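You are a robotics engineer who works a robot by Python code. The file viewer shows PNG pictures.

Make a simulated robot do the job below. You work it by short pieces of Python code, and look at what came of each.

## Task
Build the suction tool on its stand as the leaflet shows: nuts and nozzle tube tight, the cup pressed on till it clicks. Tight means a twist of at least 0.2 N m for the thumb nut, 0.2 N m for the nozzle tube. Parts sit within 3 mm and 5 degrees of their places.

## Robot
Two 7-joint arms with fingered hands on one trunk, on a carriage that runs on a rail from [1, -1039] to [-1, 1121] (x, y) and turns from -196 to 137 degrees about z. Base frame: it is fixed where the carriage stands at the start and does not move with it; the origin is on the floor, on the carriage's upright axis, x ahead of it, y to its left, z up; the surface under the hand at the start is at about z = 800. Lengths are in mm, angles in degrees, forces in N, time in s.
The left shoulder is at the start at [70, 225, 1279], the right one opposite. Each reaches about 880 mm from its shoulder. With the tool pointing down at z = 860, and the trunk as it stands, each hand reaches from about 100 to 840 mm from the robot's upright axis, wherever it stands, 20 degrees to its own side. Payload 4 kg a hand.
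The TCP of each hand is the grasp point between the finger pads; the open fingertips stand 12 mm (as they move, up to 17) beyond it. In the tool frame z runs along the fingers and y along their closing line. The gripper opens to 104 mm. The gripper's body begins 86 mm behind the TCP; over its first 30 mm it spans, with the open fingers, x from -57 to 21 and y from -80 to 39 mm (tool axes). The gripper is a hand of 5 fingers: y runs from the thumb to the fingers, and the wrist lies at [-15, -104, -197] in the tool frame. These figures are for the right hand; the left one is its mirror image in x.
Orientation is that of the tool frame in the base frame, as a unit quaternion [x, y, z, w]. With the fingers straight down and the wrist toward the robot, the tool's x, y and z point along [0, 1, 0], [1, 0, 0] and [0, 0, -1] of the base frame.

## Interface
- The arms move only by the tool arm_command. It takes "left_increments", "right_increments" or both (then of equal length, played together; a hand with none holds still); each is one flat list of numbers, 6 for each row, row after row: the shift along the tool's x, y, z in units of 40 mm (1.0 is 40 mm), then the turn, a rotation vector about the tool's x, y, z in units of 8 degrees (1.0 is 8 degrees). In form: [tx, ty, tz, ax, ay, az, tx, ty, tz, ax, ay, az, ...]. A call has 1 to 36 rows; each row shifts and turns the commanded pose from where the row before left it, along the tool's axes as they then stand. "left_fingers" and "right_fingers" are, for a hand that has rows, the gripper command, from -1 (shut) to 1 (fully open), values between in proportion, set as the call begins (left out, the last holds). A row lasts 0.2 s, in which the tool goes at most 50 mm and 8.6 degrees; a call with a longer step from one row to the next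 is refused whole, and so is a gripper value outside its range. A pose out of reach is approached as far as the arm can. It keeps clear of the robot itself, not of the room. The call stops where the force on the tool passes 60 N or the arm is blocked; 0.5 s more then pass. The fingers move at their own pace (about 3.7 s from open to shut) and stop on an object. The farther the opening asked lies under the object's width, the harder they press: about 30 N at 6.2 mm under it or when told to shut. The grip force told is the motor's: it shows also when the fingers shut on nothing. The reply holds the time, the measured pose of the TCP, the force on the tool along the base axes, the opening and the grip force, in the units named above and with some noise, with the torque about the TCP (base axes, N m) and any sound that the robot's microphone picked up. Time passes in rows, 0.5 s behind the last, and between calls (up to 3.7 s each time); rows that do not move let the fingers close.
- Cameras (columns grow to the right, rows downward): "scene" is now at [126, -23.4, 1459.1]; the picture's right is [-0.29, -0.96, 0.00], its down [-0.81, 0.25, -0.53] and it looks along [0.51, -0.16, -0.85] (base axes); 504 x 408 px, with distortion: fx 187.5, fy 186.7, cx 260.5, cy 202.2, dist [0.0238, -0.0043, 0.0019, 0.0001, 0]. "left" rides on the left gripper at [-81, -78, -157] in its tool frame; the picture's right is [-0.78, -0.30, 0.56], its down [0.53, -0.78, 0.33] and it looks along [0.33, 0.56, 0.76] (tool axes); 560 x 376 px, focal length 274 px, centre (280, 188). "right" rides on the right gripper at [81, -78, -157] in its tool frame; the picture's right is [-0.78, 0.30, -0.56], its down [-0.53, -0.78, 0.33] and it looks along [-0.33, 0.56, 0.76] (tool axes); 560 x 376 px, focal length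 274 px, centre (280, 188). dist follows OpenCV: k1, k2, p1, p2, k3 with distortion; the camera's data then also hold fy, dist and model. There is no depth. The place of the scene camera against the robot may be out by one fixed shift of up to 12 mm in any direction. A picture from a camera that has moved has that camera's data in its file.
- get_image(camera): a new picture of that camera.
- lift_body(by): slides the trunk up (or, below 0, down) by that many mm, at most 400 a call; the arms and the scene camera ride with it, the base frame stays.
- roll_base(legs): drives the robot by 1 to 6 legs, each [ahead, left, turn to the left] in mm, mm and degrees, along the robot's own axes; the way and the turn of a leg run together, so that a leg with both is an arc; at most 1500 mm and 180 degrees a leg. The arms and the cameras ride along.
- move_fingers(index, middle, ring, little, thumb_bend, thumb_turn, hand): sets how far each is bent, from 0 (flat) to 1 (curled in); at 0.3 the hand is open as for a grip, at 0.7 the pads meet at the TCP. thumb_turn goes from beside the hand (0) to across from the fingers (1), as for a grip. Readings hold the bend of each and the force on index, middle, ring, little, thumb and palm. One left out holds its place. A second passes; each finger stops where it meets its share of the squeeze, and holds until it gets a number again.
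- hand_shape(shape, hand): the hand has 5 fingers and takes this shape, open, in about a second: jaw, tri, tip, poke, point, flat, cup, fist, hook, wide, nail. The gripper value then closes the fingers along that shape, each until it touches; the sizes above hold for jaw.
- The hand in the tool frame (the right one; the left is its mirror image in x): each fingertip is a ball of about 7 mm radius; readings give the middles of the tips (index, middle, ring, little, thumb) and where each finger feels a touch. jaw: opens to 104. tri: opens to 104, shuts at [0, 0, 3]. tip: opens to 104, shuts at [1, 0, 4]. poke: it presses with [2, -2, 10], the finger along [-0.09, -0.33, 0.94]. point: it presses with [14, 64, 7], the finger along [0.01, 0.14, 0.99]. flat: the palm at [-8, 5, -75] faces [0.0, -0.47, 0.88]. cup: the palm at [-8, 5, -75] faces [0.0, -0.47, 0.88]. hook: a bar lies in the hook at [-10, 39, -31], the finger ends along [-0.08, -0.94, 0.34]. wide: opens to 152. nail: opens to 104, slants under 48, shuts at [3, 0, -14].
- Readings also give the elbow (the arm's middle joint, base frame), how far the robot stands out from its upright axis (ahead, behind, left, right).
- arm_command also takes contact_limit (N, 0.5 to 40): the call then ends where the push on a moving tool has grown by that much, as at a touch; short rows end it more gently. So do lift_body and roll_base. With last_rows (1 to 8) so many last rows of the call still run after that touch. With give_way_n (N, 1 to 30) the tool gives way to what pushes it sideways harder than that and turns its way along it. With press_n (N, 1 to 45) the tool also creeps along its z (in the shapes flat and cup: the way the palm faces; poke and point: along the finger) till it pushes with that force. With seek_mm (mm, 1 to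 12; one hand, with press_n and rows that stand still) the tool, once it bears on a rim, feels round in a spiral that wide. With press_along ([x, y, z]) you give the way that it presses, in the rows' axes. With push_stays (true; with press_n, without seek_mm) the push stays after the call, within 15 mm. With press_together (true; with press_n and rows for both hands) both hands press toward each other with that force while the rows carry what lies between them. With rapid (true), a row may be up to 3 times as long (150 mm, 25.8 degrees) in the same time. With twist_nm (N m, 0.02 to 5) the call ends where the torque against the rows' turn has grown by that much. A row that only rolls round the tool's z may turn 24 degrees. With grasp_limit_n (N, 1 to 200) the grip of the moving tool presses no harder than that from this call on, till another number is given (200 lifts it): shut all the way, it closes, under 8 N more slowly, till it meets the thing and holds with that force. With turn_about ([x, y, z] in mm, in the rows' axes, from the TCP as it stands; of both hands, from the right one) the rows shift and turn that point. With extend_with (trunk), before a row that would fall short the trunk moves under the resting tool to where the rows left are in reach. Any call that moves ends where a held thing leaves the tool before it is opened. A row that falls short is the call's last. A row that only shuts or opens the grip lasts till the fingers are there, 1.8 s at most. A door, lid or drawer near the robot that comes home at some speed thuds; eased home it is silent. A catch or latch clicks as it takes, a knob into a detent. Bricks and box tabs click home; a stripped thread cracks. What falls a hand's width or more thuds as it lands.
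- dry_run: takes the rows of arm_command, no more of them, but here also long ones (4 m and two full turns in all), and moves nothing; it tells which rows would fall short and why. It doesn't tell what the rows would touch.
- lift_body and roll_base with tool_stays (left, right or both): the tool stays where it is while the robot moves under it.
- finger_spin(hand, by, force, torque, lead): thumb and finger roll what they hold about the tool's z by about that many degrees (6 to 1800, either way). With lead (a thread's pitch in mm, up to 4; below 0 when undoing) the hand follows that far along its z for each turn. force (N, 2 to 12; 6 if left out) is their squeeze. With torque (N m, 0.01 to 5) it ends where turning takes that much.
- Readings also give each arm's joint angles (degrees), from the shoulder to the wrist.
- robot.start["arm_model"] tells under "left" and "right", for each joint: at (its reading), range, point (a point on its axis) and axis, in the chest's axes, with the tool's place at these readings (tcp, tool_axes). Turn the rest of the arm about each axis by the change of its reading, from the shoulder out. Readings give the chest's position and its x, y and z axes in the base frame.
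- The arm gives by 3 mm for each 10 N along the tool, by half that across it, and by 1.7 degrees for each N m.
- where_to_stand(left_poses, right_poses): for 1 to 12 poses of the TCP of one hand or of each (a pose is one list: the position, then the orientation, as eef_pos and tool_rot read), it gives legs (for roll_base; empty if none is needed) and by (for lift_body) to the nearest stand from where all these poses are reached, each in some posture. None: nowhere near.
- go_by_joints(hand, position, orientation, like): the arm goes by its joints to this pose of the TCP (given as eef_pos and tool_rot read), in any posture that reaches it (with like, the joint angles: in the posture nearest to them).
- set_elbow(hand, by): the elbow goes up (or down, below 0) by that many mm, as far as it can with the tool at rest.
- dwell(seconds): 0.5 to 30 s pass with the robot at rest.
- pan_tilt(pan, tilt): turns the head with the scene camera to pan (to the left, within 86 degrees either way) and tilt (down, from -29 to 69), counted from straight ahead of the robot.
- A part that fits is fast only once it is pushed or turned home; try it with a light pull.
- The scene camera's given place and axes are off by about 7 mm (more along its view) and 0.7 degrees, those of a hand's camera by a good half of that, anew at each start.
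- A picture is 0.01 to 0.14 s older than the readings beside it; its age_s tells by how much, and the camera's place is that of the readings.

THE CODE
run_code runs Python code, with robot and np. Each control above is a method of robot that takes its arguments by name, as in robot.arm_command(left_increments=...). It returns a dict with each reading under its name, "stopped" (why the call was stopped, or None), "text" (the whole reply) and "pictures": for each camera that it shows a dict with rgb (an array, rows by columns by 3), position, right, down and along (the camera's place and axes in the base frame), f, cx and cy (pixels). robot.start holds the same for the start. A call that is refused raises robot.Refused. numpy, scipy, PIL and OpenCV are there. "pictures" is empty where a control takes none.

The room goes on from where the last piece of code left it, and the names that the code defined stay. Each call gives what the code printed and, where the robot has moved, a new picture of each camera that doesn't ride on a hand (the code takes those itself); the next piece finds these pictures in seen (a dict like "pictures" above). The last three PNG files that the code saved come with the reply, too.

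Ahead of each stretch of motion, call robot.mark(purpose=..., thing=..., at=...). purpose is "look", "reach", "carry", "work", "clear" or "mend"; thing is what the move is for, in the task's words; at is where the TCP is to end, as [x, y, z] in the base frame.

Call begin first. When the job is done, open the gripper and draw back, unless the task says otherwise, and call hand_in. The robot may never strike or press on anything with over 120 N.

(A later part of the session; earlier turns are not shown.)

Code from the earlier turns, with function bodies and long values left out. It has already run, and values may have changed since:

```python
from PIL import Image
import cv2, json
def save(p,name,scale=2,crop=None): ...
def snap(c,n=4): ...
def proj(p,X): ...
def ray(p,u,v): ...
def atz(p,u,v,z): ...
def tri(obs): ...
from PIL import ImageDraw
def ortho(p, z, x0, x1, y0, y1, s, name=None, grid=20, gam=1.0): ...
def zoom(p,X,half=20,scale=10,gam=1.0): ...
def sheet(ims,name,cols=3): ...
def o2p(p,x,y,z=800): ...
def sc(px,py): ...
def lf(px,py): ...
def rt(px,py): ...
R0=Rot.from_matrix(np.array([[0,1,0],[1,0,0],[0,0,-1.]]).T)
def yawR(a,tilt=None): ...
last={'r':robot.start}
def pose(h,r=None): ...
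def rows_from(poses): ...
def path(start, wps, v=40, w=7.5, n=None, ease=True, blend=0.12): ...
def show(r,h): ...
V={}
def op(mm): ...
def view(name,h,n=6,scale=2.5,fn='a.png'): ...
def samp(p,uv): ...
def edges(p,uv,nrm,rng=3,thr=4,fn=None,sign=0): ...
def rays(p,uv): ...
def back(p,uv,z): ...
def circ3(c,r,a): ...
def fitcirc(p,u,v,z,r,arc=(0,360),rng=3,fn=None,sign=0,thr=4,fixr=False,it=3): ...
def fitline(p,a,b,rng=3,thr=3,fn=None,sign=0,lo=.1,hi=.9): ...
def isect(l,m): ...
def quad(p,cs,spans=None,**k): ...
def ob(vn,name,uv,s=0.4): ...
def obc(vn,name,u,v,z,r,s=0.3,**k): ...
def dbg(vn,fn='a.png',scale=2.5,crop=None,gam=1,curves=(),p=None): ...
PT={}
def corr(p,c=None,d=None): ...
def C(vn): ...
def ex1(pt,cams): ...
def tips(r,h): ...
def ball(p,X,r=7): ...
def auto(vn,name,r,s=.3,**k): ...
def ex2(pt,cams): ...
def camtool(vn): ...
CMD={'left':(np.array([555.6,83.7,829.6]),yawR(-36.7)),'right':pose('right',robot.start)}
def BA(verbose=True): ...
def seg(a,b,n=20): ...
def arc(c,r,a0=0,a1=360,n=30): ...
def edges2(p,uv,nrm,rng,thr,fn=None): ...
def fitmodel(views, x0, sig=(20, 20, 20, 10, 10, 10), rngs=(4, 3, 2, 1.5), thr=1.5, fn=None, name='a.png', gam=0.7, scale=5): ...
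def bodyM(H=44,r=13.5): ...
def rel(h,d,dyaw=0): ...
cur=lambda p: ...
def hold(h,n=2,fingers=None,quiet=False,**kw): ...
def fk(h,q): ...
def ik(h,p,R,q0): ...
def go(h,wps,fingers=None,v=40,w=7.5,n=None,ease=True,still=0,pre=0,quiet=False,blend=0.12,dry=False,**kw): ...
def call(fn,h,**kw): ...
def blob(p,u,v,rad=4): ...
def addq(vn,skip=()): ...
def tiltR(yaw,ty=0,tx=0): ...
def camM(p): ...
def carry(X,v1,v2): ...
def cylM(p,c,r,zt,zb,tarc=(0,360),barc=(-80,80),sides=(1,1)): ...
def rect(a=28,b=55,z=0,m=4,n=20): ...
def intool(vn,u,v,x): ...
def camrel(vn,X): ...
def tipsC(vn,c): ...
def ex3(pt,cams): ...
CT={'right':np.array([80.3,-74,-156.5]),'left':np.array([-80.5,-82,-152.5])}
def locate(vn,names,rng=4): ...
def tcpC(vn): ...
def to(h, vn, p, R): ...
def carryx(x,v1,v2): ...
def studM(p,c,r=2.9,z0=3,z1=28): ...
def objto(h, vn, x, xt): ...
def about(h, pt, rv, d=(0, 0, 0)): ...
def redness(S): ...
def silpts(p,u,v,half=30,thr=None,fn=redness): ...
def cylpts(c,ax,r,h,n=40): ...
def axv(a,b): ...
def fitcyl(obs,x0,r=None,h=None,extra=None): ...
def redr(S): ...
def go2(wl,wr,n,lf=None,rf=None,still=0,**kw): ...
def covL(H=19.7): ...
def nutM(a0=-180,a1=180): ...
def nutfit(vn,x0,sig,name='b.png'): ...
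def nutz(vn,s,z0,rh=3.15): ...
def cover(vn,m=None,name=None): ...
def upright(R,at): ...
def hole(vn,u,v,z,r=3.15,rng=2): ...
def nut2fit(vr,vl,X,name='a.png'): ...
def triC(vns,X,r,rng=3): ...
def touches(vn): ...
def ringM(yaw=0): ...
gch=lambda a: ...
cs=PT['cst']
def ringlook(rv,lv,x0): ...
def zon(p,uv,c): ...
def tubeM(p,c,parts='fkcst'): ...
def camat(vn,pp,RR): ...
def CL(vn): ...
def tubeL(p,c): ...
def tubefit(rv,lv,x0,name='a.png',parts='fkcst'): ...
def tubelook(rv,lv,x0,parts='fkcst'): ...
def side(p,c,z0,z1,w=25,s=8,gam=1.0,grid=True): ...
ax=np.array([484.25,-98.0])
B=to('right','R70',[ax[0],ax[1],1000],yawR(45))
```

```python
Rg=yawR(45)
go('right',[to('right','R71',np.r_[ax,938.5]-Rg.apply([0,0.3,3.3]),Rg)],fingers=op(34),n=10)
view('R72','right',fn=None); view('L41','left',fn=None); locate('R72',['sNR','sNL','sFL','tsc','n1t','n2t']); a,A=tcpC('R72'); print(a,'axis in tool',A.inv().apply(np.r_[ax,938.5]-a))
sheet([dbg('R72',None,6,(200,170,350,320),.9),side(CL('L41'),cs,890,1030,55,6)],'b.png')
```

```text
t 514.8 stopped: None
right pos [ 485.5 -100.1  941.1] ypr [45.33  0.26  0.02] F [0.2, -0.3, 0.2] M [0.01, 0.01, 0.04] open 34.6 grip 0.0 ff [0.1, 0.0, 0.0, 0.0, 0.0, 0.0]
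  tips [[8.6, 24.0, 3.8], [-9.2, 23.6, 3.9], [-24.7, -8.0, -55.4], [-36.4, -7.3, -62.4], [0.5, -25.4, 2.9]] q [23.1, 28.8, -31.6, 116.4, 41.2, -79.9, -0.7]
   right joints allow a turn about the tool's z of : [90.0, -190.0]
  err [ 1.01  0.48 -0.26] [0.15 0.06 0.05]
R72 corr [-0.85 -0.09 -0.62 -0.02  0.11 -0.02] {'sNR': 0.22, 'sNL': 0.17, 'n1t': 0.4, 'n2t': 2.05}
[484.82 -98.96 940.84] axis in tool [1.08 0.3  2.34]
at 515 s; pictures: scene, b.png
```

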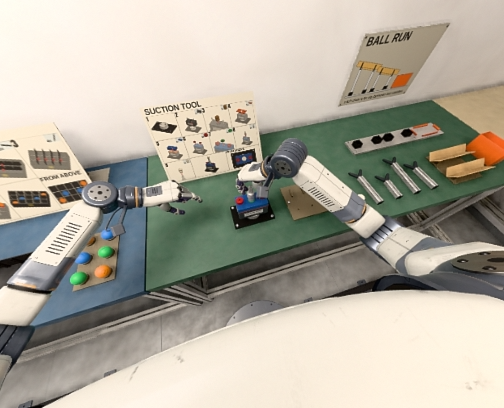

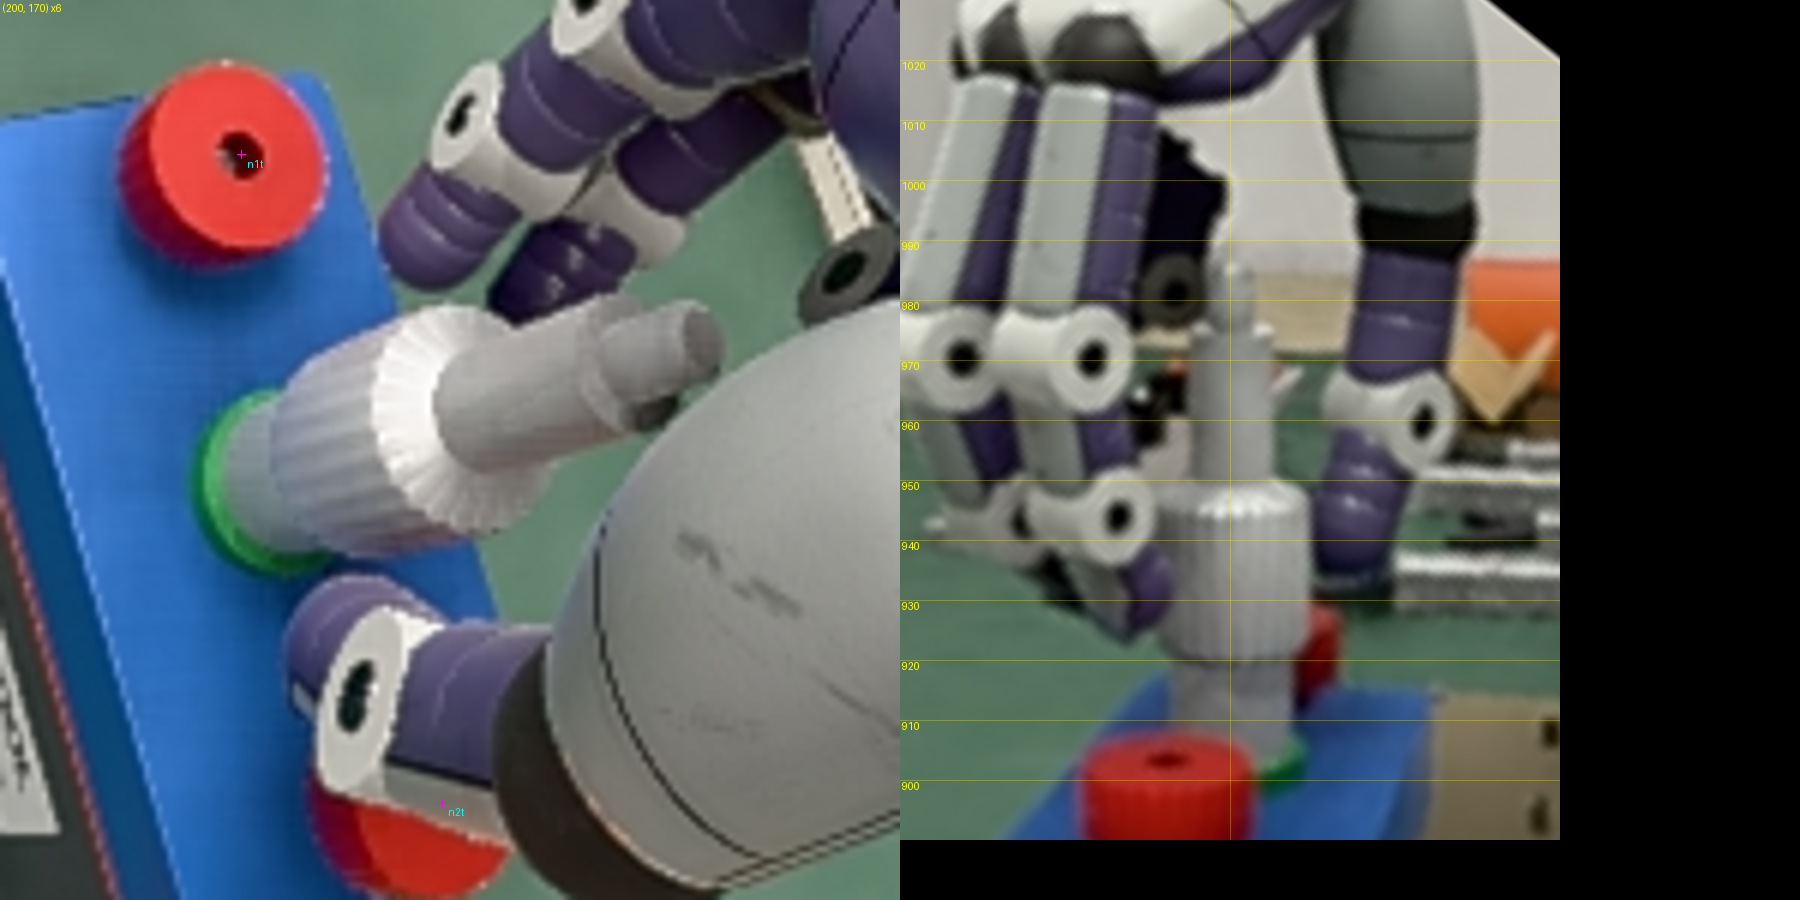

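```python
robot.mark(purpose='work',thing='nozzle tube',at=[484,-99,941])
go('right',[rel('right',Rg.apply([0.7,0,0]))],fingers=-1,n=2,grasp_limit_n=26)
```

```text
t 516.5 stopped: None
right pos [483.6 -99.1 940. ] ypr [45.33  0.15  0.06] F [-1.3, 0.5, -1.1] M [0.02, -0.02, 0.03] open 16.1 grip 26.4 ff [12.2, 11.3, 0.0, 0.1, 24.3, 0.0]
  tips [[9.4, 16.5, 3.6], [-9.6, 15.1, 2.3], [-24.2, -6.5, -62.1], [-35.7, -7.5, -68.8], [-1.2, -16.1, 1.3]] q [22.9, 28.8, -31.6, 116.6, 41.2, -79.8, -0.7]
   right_touch : [[6.5, 11.9, 4.5], [-7.4, 11.7, 2.9], None, None, [-0.3, -11.5, 2.6]]
   right joints allow a turn about the tool's z of : [90.0, -190.0]
  err [-0.39  0.99 -1.36] [0.26 0.02 0.05]
at 517 s; pictures: scene
```

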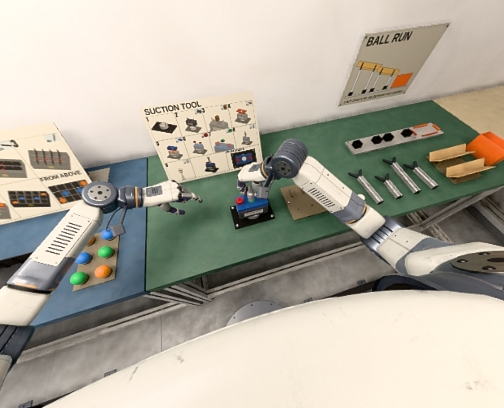

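```python
r=robot.arm_command(right_increments=[0,0,0.012/40,0,0,2.2/8]*36,twist_nm=0.27,turn_about=[-0.3,0.9,3]); last['r']=r; CMD['right']=pose('right'); show(r,'right')
view('R73','right',fn=None); view('L42','left',fn=None); locate('R73',['sNR','sNL','sFL','tsc','n1t'])
sheet([dbg('R73',None,6,(200,170,350,320),.9),side(CL('L42'),cs,890,1005,45,8)],'b.png')
```

```text
t 524.1 stopped: stopped in row 21 (right hand): the torque grew by the amount asked; the commanded pose is now the measured one
right pos [483.7 -97.9 941.2] ypr [ 2.11 -0.08 -0.08] F [-0.7, -0.5, 0.2] M [-0.01, -0.06, 0.29] open 14.6 grip 26.3 ff [16.6, 13.7, 0.1, 0.0, 24.5, 0.0]
  tips [[7.1, 15.1, 3.7], [-8.7, 15.4, 4.7], [-25.1, -4.4, -65.9], [-37.1, -6.1, -71.2], [0.3, -17.2, 2.8]] q [18.0, 16.7, -34.3, 121.5, 3.2, -95.7, 36.3]
   right_touch : [[6.3, 10.6, 3.8], [-6.3, 10.8, 5.0], None, None, [0.8, -12.2, 3.0]]
   right joints allow a turn about the tool's z of : [50.0, -240.0]
   stopped in row 21 (right hand) : the torque grew by the amount asked; the commanded pose is now the measured one
R73 corr [-0.19  0.33  0.42  0.12 -0.    0.01] {'sNR': 0.03, 'sNL': 0.27, 'sFL': 0.15, 'tsc': 0.04, 'n1t': 0.29}
at 524 s; pictures: scene, b.png
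```

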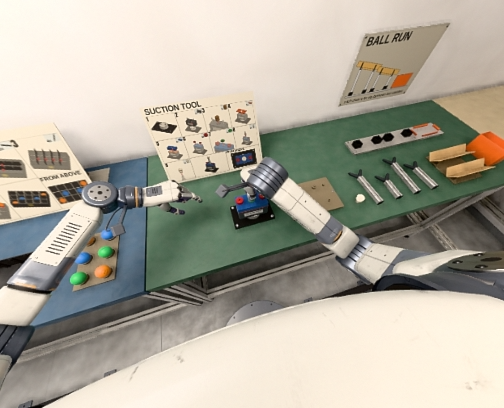

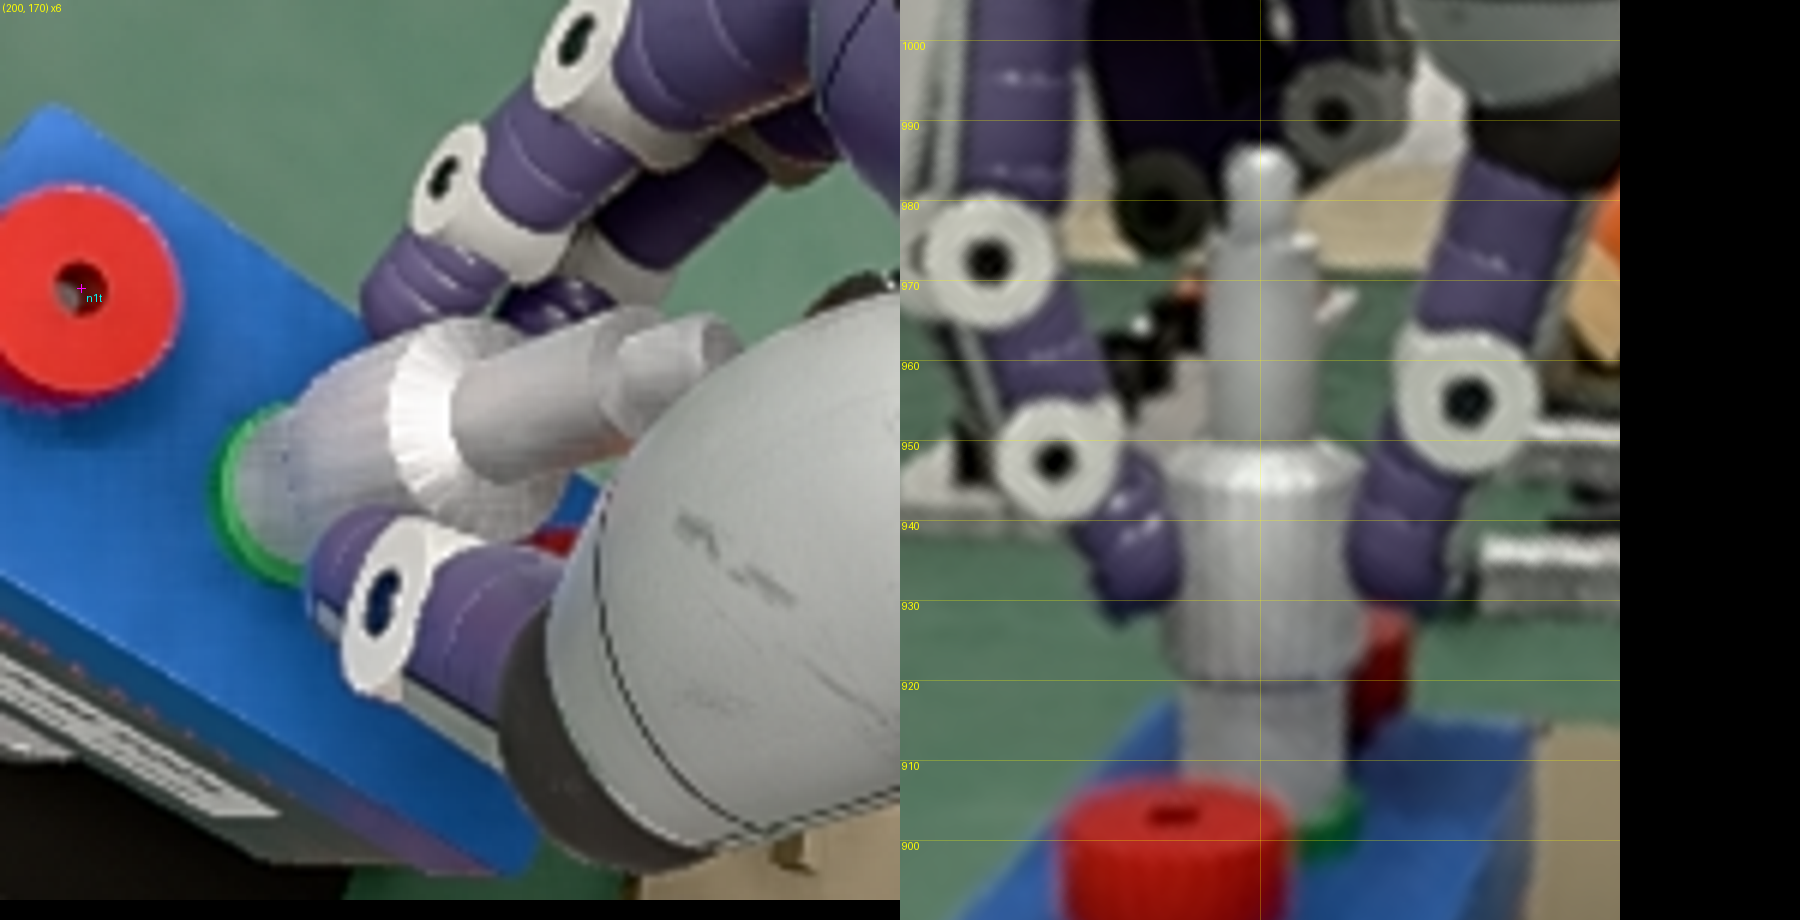

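```python
p=C('R62')
uv,rr,c,e=fitcirc(p,325+(1400-900)/14,295+(1085-720)/14,831.7,15,arc=(100,380),rng=3); print(uv,rr,c,e)
uv0,rr0,c0,e0=fitcirc(C('R0'),70+776/5,260+227/5,831.7,15,rng=3); print(uv0,rr0,c0,e0)
cupT,e=tri([(C('R0'),*uv0),(p,*uv)]); print(cupT,e)
sheet([side(CL('L36'),cupT,790,845,28,10,1.5),side(C('L30'),cupT,790,845,28,10,1.5),side(C('R62'),cupT,785,855,28,8,1.5),dbg('R66',None,14,(210,30,280,75),1.5),ortho(C('R0'),800,330,510,-620,-440,3),ortho(C('S4'),800,330,510,-620,-440,3)],'a.png',3)
```

```text
[360.74 320.54] 15.190966323454646 [ 412.18 -529.92  831.7 ] 0.12098638989240129
[226.4  305.28] 15.537055694552672 [ 412.73 -529.68  831.7 ] 0.18491314762456135
[ 412.56 -529.99  831.4 ] [array([0. , 0.2]), array([-0.1, -0.3])]
at 524 s; pictures: none, as the robot has not moved
```

```python
Image.open('a.png').save('d.png'); import os; print(os.getcwd())
```

```text
/workdir/runs/start0
at 524 s; pictures: none, as the robot has not moved
```

View /workdir/runs/start0/d.png

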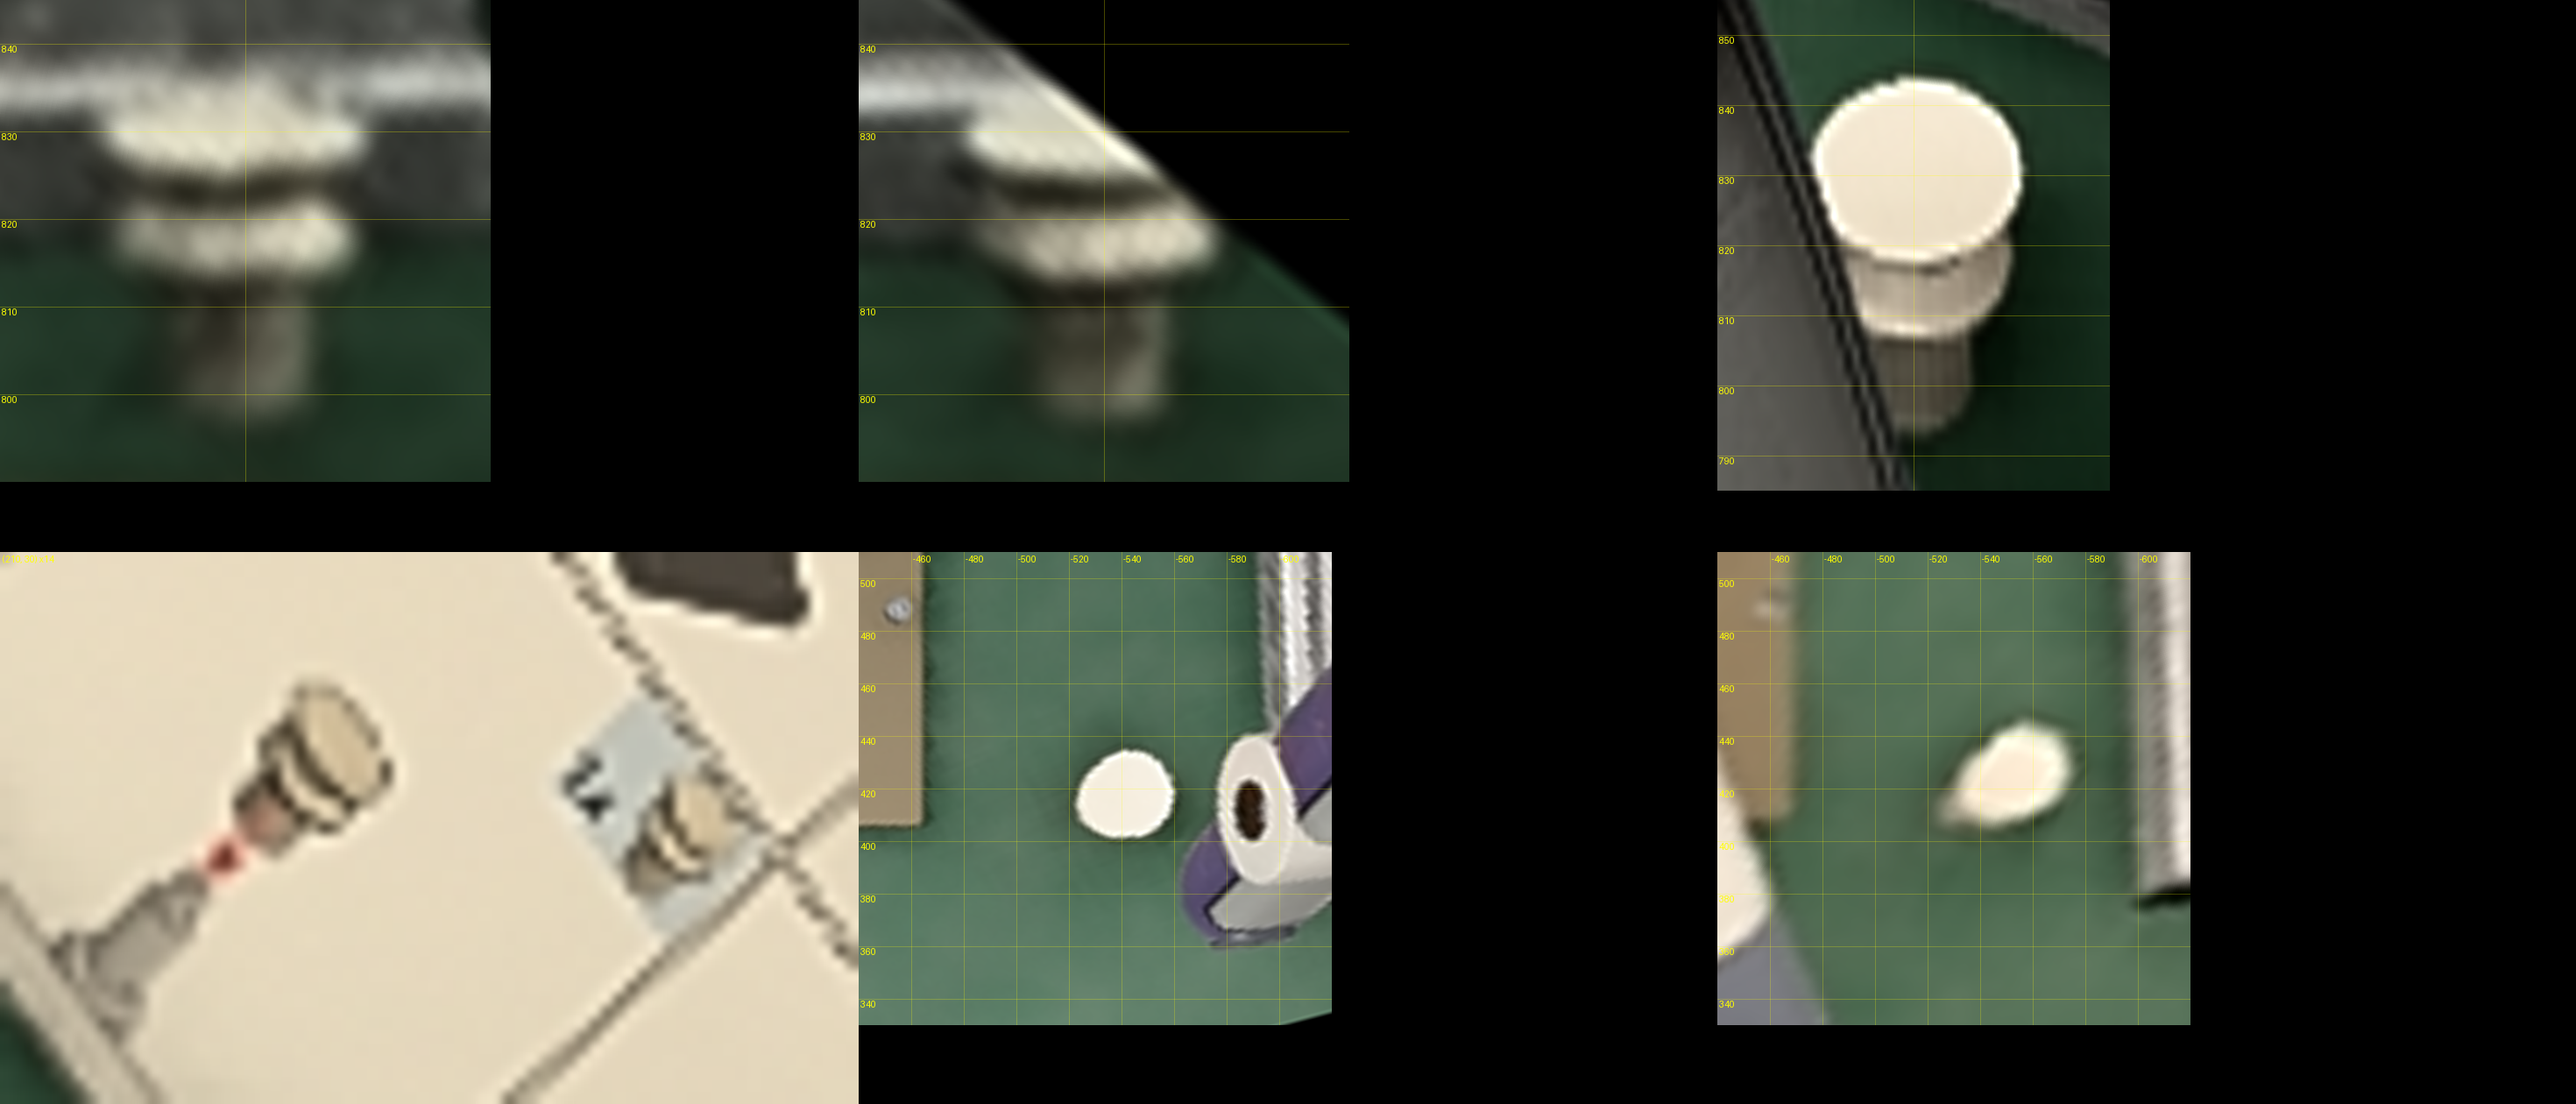

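```python
robot.mark(purpose='reach',thing='cup',at=[412.5,-530,827])
p0,Rr=CMD['right']
wp=[(p0+Rr.apply([-25,0,0])+[0,0,10],Rr),(p0+Rr.apply([-70,0,0])+[0,0,18],Rr),(np.array([430,-470,895.]),yawR(12)),(np.array([412.5,-530,852.]),yawR(15))]
go('right',wp,dry=True)
go('right',wp,fingers=op(46),v=32,pre=5)
view('R74','right',fn='a.png'); view('L43','left',fn=None); locate('R74',['tsc','tsc2']); print(tcpC('R74')[0])
dbg('R74','b.png',7,(200,170,340,320),1.3)
```

```text
14 every row is in reach
right fingertips at the last pose, as now bent (base frame): [[422.0, -519.0, 848.0], [426.0, -534.0, 848.0], [411.0, -554.0, 918.0], [412.0, -566.0, 923.0], [392.0, -532.0, 849.0]]
t 529.7 stopped: None
right pos [ 408.2 -529.7  853.1] ypr [14.7   0.09 -0.07] F [0.7, -0.3, -0.2] M [-0.01, 0.0, 0.02] open 45.9 grip 0.1 ff [0.0, 0.0, 0.0, 0.0, 0.0, 0.1]
  tips [[8.0, 29.3, 3.2], [-9.6, 30.2, 4.6], [-25.6, -7.4, -54.7], [-35.6, -8.0, -62.4], [-0.1, -30.8, 3.2]] q [-25.0, 52.8, 21.4, 93.5, 74.7, -51.6, -31.8]
   right joints allow a turn about the tool's z of : [260.0, -150.0]
  err [-4.3  0.3  1.1] [-0.09  0.07 -0.3 ]
no landmarks
[ 408.97 -529.87  851.7 ]
at 530 s; pictures: scene, a.png, b.png
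```

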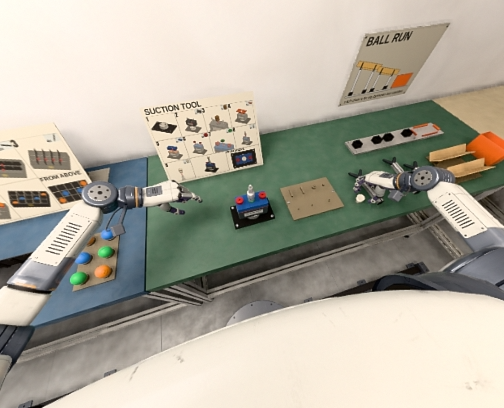

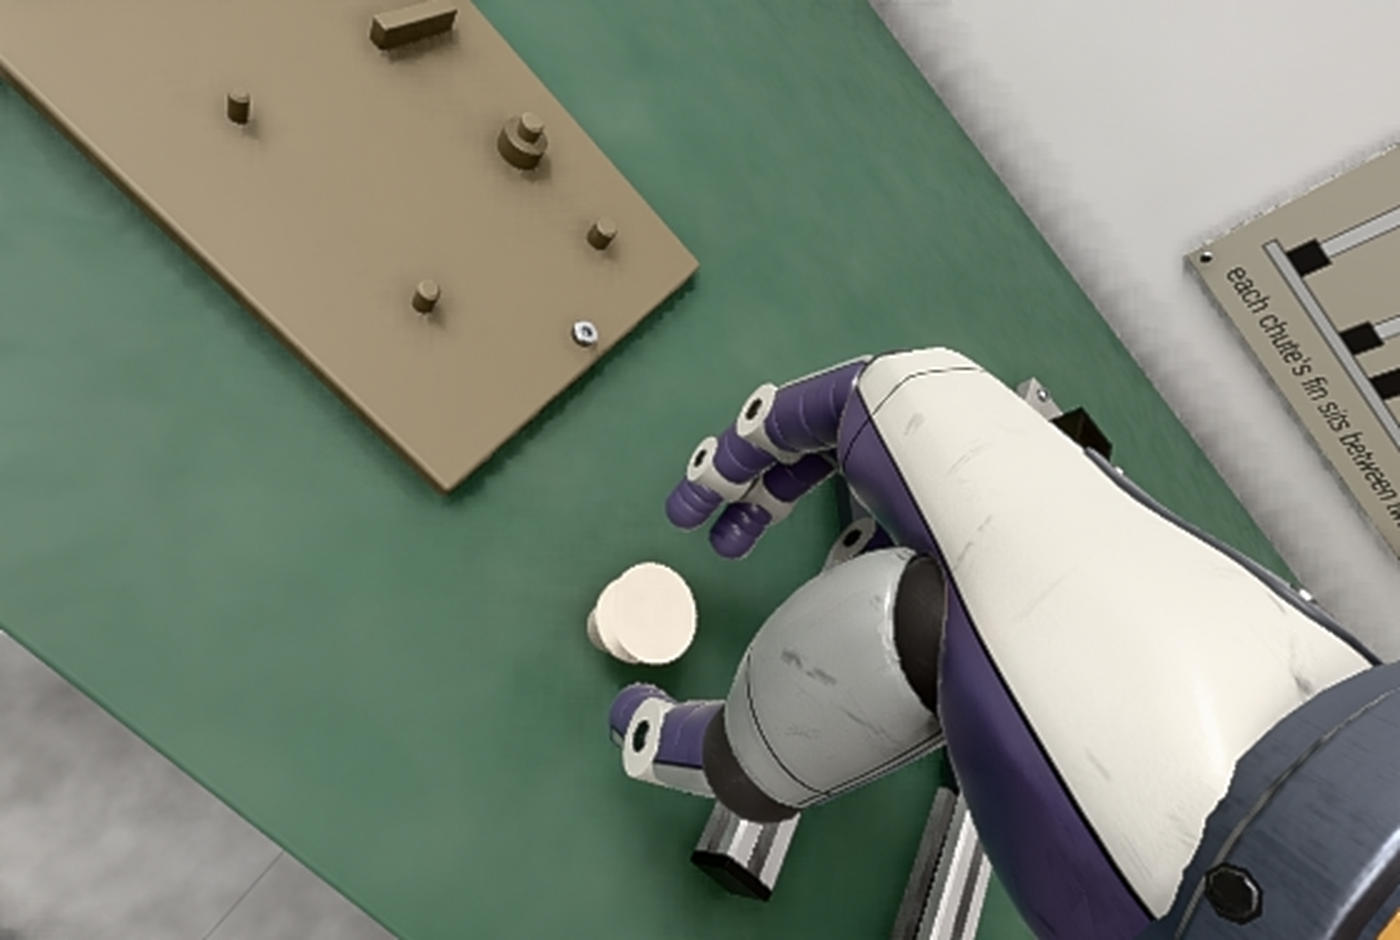

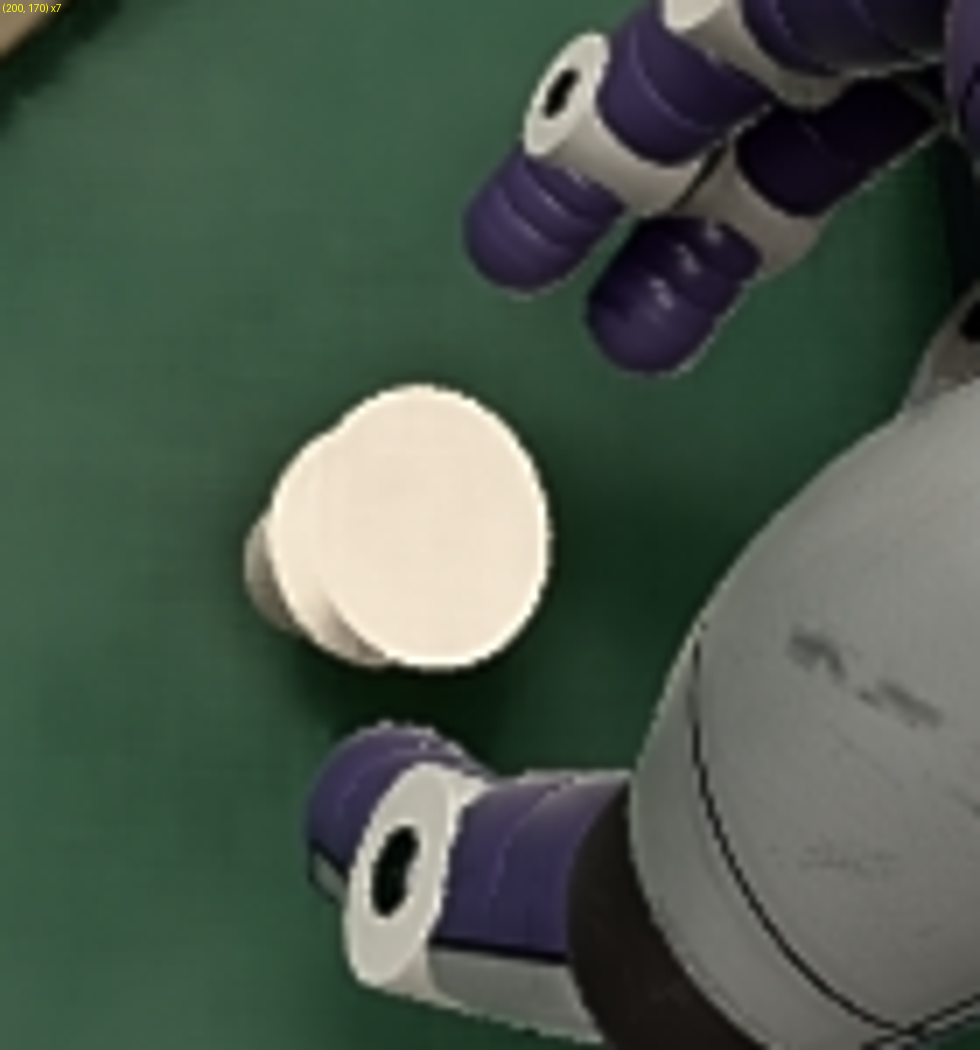

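```python
def cupM(p,c,parts='tbf'):
    d=p['position']-np.array(c[:3]); a=np.degrees(np.arctan2(d[1],d[0])); m=[]
    if 't' in parts: m+=[arc([0,0,31.8],15.1,a+80,a+280,36)]
    if 'b' in parts: m+=[arc([0,0,19],14,a-75,a+75,24)]
    if 'f' in parts: m+=[arc([0,0,0],7.8,a-50,a+50,10)]
    return m
p=C('R74')
print(PT['tsc2'],fitcirc(p,234,133,PT['tsc2'][2],4.5,rng=3)[1:])
print(back(p,[[444/2.5,488/2.5],[699/2.5,265/2.5]],807.7),back(C('R0'),[70+557/5,260+163/5],807.7))
a_=np.degrees(np.arctan2(*(p['position']-cupT)[1::-1]))
for z,r_,ar in[(831.4,15,(80,280)),(818.6,14,(-75,75)),(799.6,7.8,(-50,50))]:
    print(fitcirc(p,*proj(p,[cupT[0],cupT[1],z])[0],z,r_,arc=(a_+ar[0],a_+ar[1]),rng=3)[1:])
xc=fitmodel([(p,cupM(p,cupT))],[cupT[0],cupT[1],799.6,0,0,0],sig=(5,5,.01,.01,.01,.01),rngs=(3,2,1.5,1.2),scale=8,gam=1.5)
```

```text
[ 485.25 -453.54  811.16] (np.float64(3.546818888788524), array([ 483.1 , -453.03,  811.16]), np.float64(0.22872026248738808))
[[ 404.63 -461.57  807.7 ]
 [ 561.38 -462.18  807.7 ]] [[ 405.88 -461.87  807.7 ]]
(np.float64(14.984153284640211), array([ 412.04, -530.43,  831.4 ]), np.float64(0.09623484821378003))
(np.float64(13.582432898376204), array([ 412.54, -530.64,  818.6 ]), np.float64(0.09703636641729219))
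(np.float64(8.039908634661106), array([ 413.09, -530.97,  799.6 ]), np.float64(0.024707754280559158))
fit [ 412.77 -530.81  799.6    -0.     -0.      0.  ] +- [0.06 0.06 0.01 0.01 0.01 0.01] med 0.32 70
at 530 s; pictures: a.png
```

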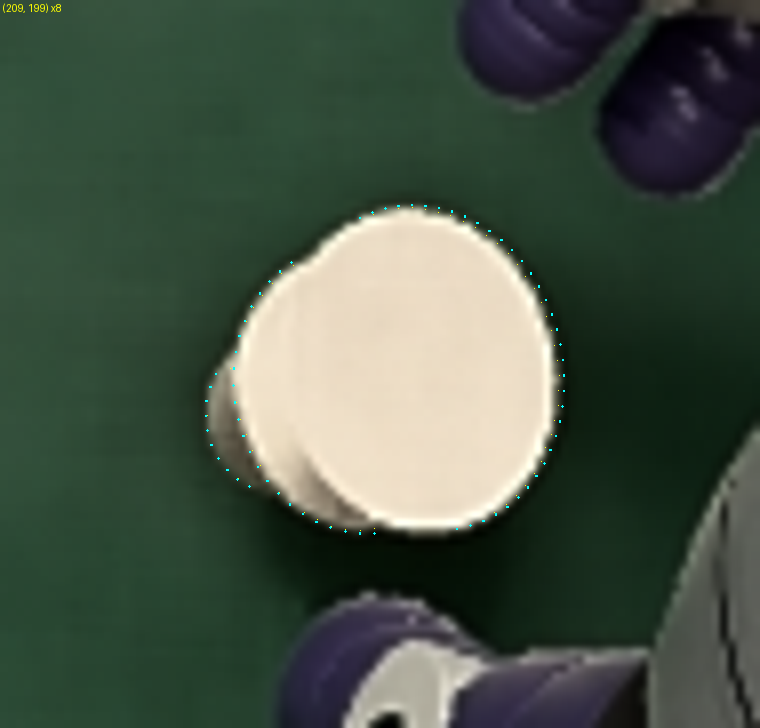

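```python
Rg=yawR(15); cx_=np.array([412.6,-530.7])
go('right',[to('right','R74',np.r_[cx_,824.2]-Rg.apply([-0.4,0.3,3.5]),Rg)],fingers=op(39),n=5)
view('R75','right',fn=None); view('L44','left',fn=None); p=C('R75')
def cupM(p,c,parts='tbf'):
    d=p['position']-np.array(c[:3]); a=np.degrees(np.arctan2(d[1],d[0])); m=[]
    if 't' in parts: m+=[arc([0,0,30],15.05,a+80,a+280,36)]
    if 'b' in parts: m+=[arc([0,0,18],13.6,a-75,a+75,24)]
    if 'B' in parts: m+=[arc([0,0,18],13.6,a-70,a+10,16)]
    if 'f' in parts: m+=[arc([0,0,0],8,a-50,a+50,10)]
    if 'F' in parts: m+=[arc([0,0,0],8,a-50,a+10,8)]
    return m
xc=fitmodel([(p,cupM(p,cupT,'tBF'))],[*cx_,800.3,0,0,0],sig=(5,5,.01,.01,.01,.01),rngs=(4,3,2,1.5,1.2),scale=8,gam=1.5)
a,A=tcpC('R75'); print(a,'axis in tool',A.inv().apply(np.r_[xc[:2],824.2]-a))
T=tipsC('R75',CT['right'])[[0,1,4]]; print(T)
side(CL('L44'),cupT,790,870,50,10,1.0).save('b.png')
```

```text
t 531.0 stopped: None
right pos [ 411.  -530.4  827.4] ypr [14.7   0.18 -0.14] F [-0.3, -0.8, 0.5] M [0.01, 0.01, 0.02] open 38.7 grip 0.0 ff [0.0, 0.0, 0.0, 0.0, 0.0, 0.0]
  tips [[9.5, 27.2, 4.3], [-8.5, 25.6, 4.1], [-25.6, -7.4, -54.7], [-36.3, -7.8, -60.5], [-0.7, -26.8, 2.7]] q [-22.3, 51.4, 17.9, 90.1, 74.2, -49.7, -34.1]
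   right joints allow a turn about the tool's z of : [250.0, -150.0]
  err [-4.74  0.12 -0.6 ] [-0.27  0.21 -0.6 ]
fit [ 413.   -530.08  800.3     0.      0.      0.  ] +- [0.05 0.04 0.01 0.01 0.01 0.01] med 0.07 60
[ 411.88 -529.02  828.17] axis in tool [-1.3   0.83  3.97]
[[ 435.76 -512.94  823.76]
 [ 438.78 -530.76  824.01]
 [ 386.12 -536.51  825.56]]
at 531 s; pictures: scene, a.png, b.png
```

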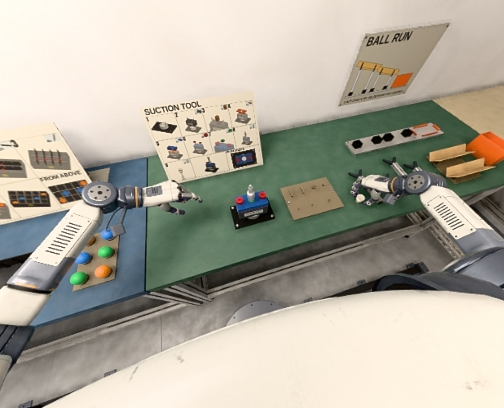

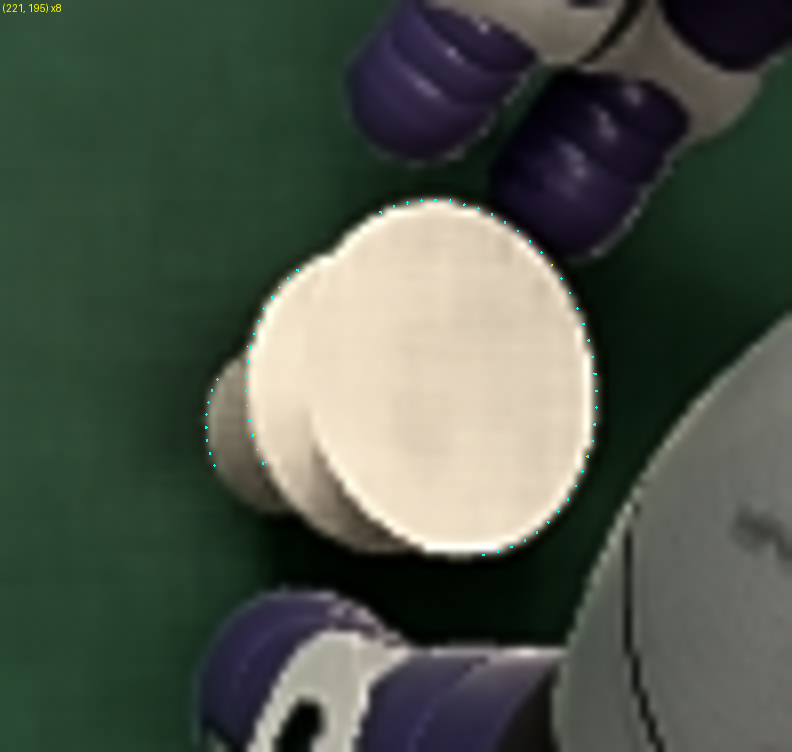

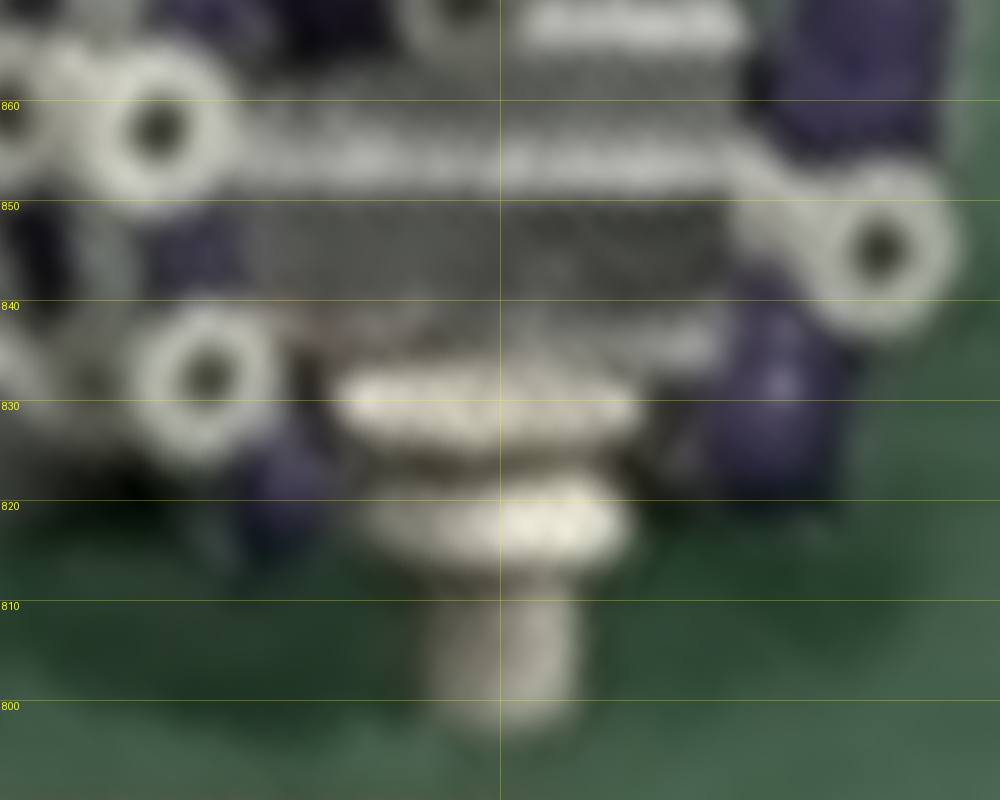

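```python
go('right',[rel('right',Rg.apply([-0.7,0.3,1.0]))],n=2,fingers=-1,grasp_limit_n=7,still=2)
ff=last['r']['right_finger forces']
if ff[4]>3 and min(ff[0],ff[1])>0.8:
    robot.mark(purpose='carry',thing='cup',at=[484,-99,1010])
    go('right',[rel('right',[0,0,20])],n=5)
view('R76','right',fn=None); view('L45','left',fn=None); p=C('R76')
x0=carryx(xc,'R75','R76'); print(x0)
xc2=fitmodel([(p,cupM(p,x0,'tBF'))],x0,sig=(5,5,1.5,.01,8,8),rngs=(4,3,2,1.5,1.2),scale=8,gam=1.5)
side(CL('L45'),cupT,790,880,50,10,1.0).save('b.png')
```

```text
t 533.5 stopped: None
right pos [ 412.7 -529.7  827.1] ypr [14.7   0.09 -0.07] F [0.0, 0.6, 0.2] M [-0.01, 0.04, 0.01] open 14.6 grip 4.6 ff [2.7, 3.4, 0.0, 0.0, 5.5, 0.0]
  tips [[7.9, 13.0, 4.4], [-9.2, 15.8, 4.2], [-25.1, -6.7, -63.1], [-36.0, -6.7, -67.5], [-0.3, -17.0, 2.5]] q [-22.2, 51.4, 17.7, 90.0, 74.1, -49.6, -34.2]
   left_mean force : [0.03, 0.03, -0.09]
   right_mean force : [0.15, 0.1, 0.09]
   right_touch : [[6.9, 10.8, 0.8], [-6.4, 11.6, 2.9], None, None, [-0.9, -12.7, 0.2]]
   right joints allow a turn about the tool's z of : [250.0, -150.0]
  err [-3.51  1.42  0.1 ] [-0.18  0.14 -0.6 ]
t 534.9 stopped: None
right pos [ 413.2 -529.6  846.6] ypr [14.95 -0.02  0.16] F [-0.9, -0.2, 0.3] M [0.01, -0.02, 0.01] open 14.6 grip 4.8 ff [2.7, 3.3, 0.0, 0.0, 5.4, 0.0]
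  tips [[7.9, 13.0, 4.4], [-9.2, 15.8, 4.2], [-25.0, -5.9, -63.6], [-35.7, -5.8, -68.8], [-0.3, -17.0, 2.5]] q [-23.7, 52.7, 20.1, 92.4, 74.9, -51.3, -32.7]
   right_touch : [[5.6, 11.3, 0.6], [-7.8, 11.9, 2.5], None, None, [-0.4, -12.5, -0.4]]
   right joints allow a turn about the tool's z of : [260.0, -150.0]
  err [-3.01  1.52 -0.4 ] [ 0.07  0.09 -0.34]
[ 412.94 -532.19  819.62    0.24   -0.18    0.18]
fit [ 412.82 -535.19  820.12    0.24    2.1    -0.17] +- [0.31 0.18 0.33 0.01 0.54 0.44] med 0.16 59
at 535 s; pictures: scene, a.png, b.png
```

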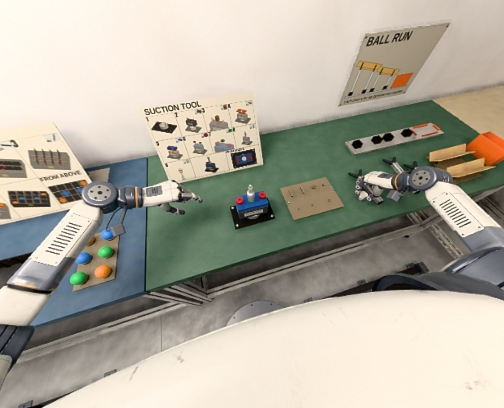

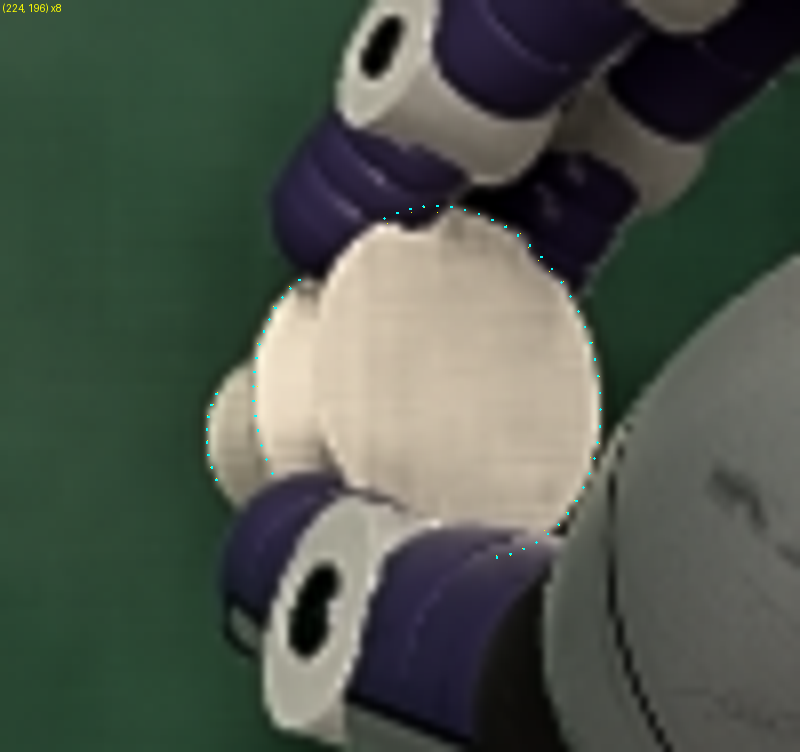

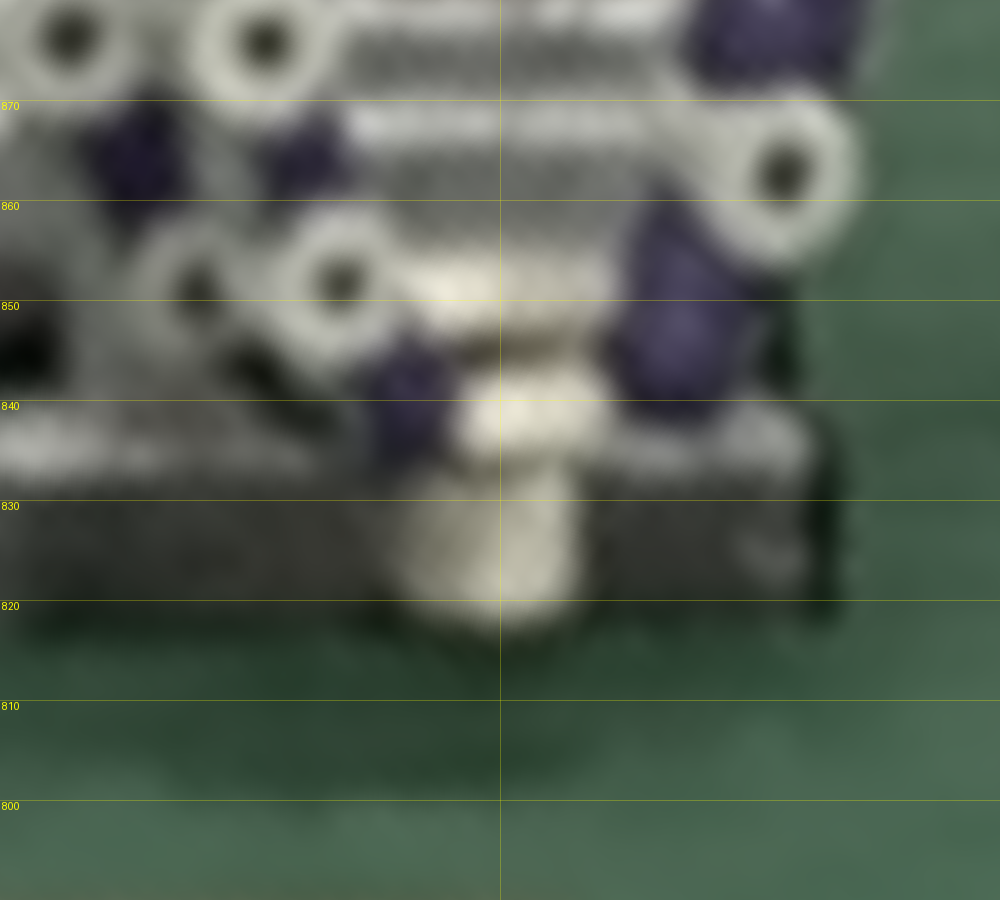

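```python
xt=tubefit('R71','L43',[ax[0],ax[1],905.3,0,0,0],name=None)
print(fitcirc(C('R71'),*proj(C('R71'),[ax[0],ax[1],985.5])[0],985.5,3.4,rng=2)[1:])
B=objto('right','R76',xc2,[ax[0],ax[1],993,10,0,0]); print(B[0],(B[1]*R0.inv()).as_euler('ZYX',degrees=True))
# the arm's own offset differs here and there: aim by the readings' frame
a,A=tcpC('R76'); B=(B[0]-(CMD['right'][0]-a)+[0.5,-1.5,0],B[1]); print(B[0])
Rm=CMD['right'][1]
wr=[(np.array([420,-495,915.]),Rm),(np.array([462,-230,1025.]),B[1]),(B[0]+[-3,-20,10],B[1]),B]
go('right',wr,dry=True)
go('right',wr,v=24)
view('R77','right',fn='c.png'); view('L46','left',fn=None); locate('R77',['sNR','sNL','sFL','tsc','n1t','n2t'])
side(CL('L46'),ax,955,1040,40,11,1.2).save('b.png')
x0=carryx(xc2,'R76','R77'); print(x0)
```

```text
fit [484.33 -98.22 904.79   0.    -0.01  -0.27] +- [0.08 0.1  0.13 0.01 0.1  0.11] med 0.21 172
off [-0.23 -0.24]
(np.float64(3.223031676977788), array([484.85, -97.73, 985.5 ]), np.float64(0.09753863160327403))
[ 485.94  -94.46 1019.83] [25.06 -2.17 -0.32]
[ 481.79  -95.6  1020.05]
15 every row is in reach
right fingertips at the last pose, as now bent (base frame): [[490.0, -82.0, 1016.0], [500.0, -97.0, 1016.0], [484.0, -121.0, 1084.0], [488.0, -131.0, 1089.0], [466.0, -102.0, 1016.0]]
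t 540.1 stopped: None
right pos [ 480.5  -96.9 1020.1] ypr [24.6  -1.8  -0.48] F [0.2, 0.0, 0.0] M [0.01, 0.01, 0.0] open 14.7 grip 5.0 ff [2.1, 3.4, 0.0, 0.0, 5.5, 0.0]
  tips [[9.3, 13.3, 4.3], [-9.2, 15.8, 4.2], [-25.0, -5.9, -63.6], [-36.8, -5.6, -68.9], [-0.3, -17.0, 2.5]] q [33.1, 29.6, -37.3, 127.1, 31.6, -93.2, 29.6]
   right_touch : [[5.9, 11.6, 0.9], [-7.1, 11.5, 3.0], None, None, [-0.8, -12.5, 0.3]]
   right joints allow a turn about the tool's z of : [40.0, -220.0]
  err [-1.29 -1.3   0.05] [-0.3   0.26 -0.47]
R77 corr [ 0.18 -0.06 -0.48  0.05 -0.02  0.01] {'sNR': 0.06, 'sNL': 0.15, 'sFL': 0.15, 'tsc': 0.03, 'n1t': 0.12, 'n2t': 0.07}
[483.32 -98.39 993.21   9.99   0.24  -0.1 ]
at 540 s; pictures: scene, c.png, b.png
```

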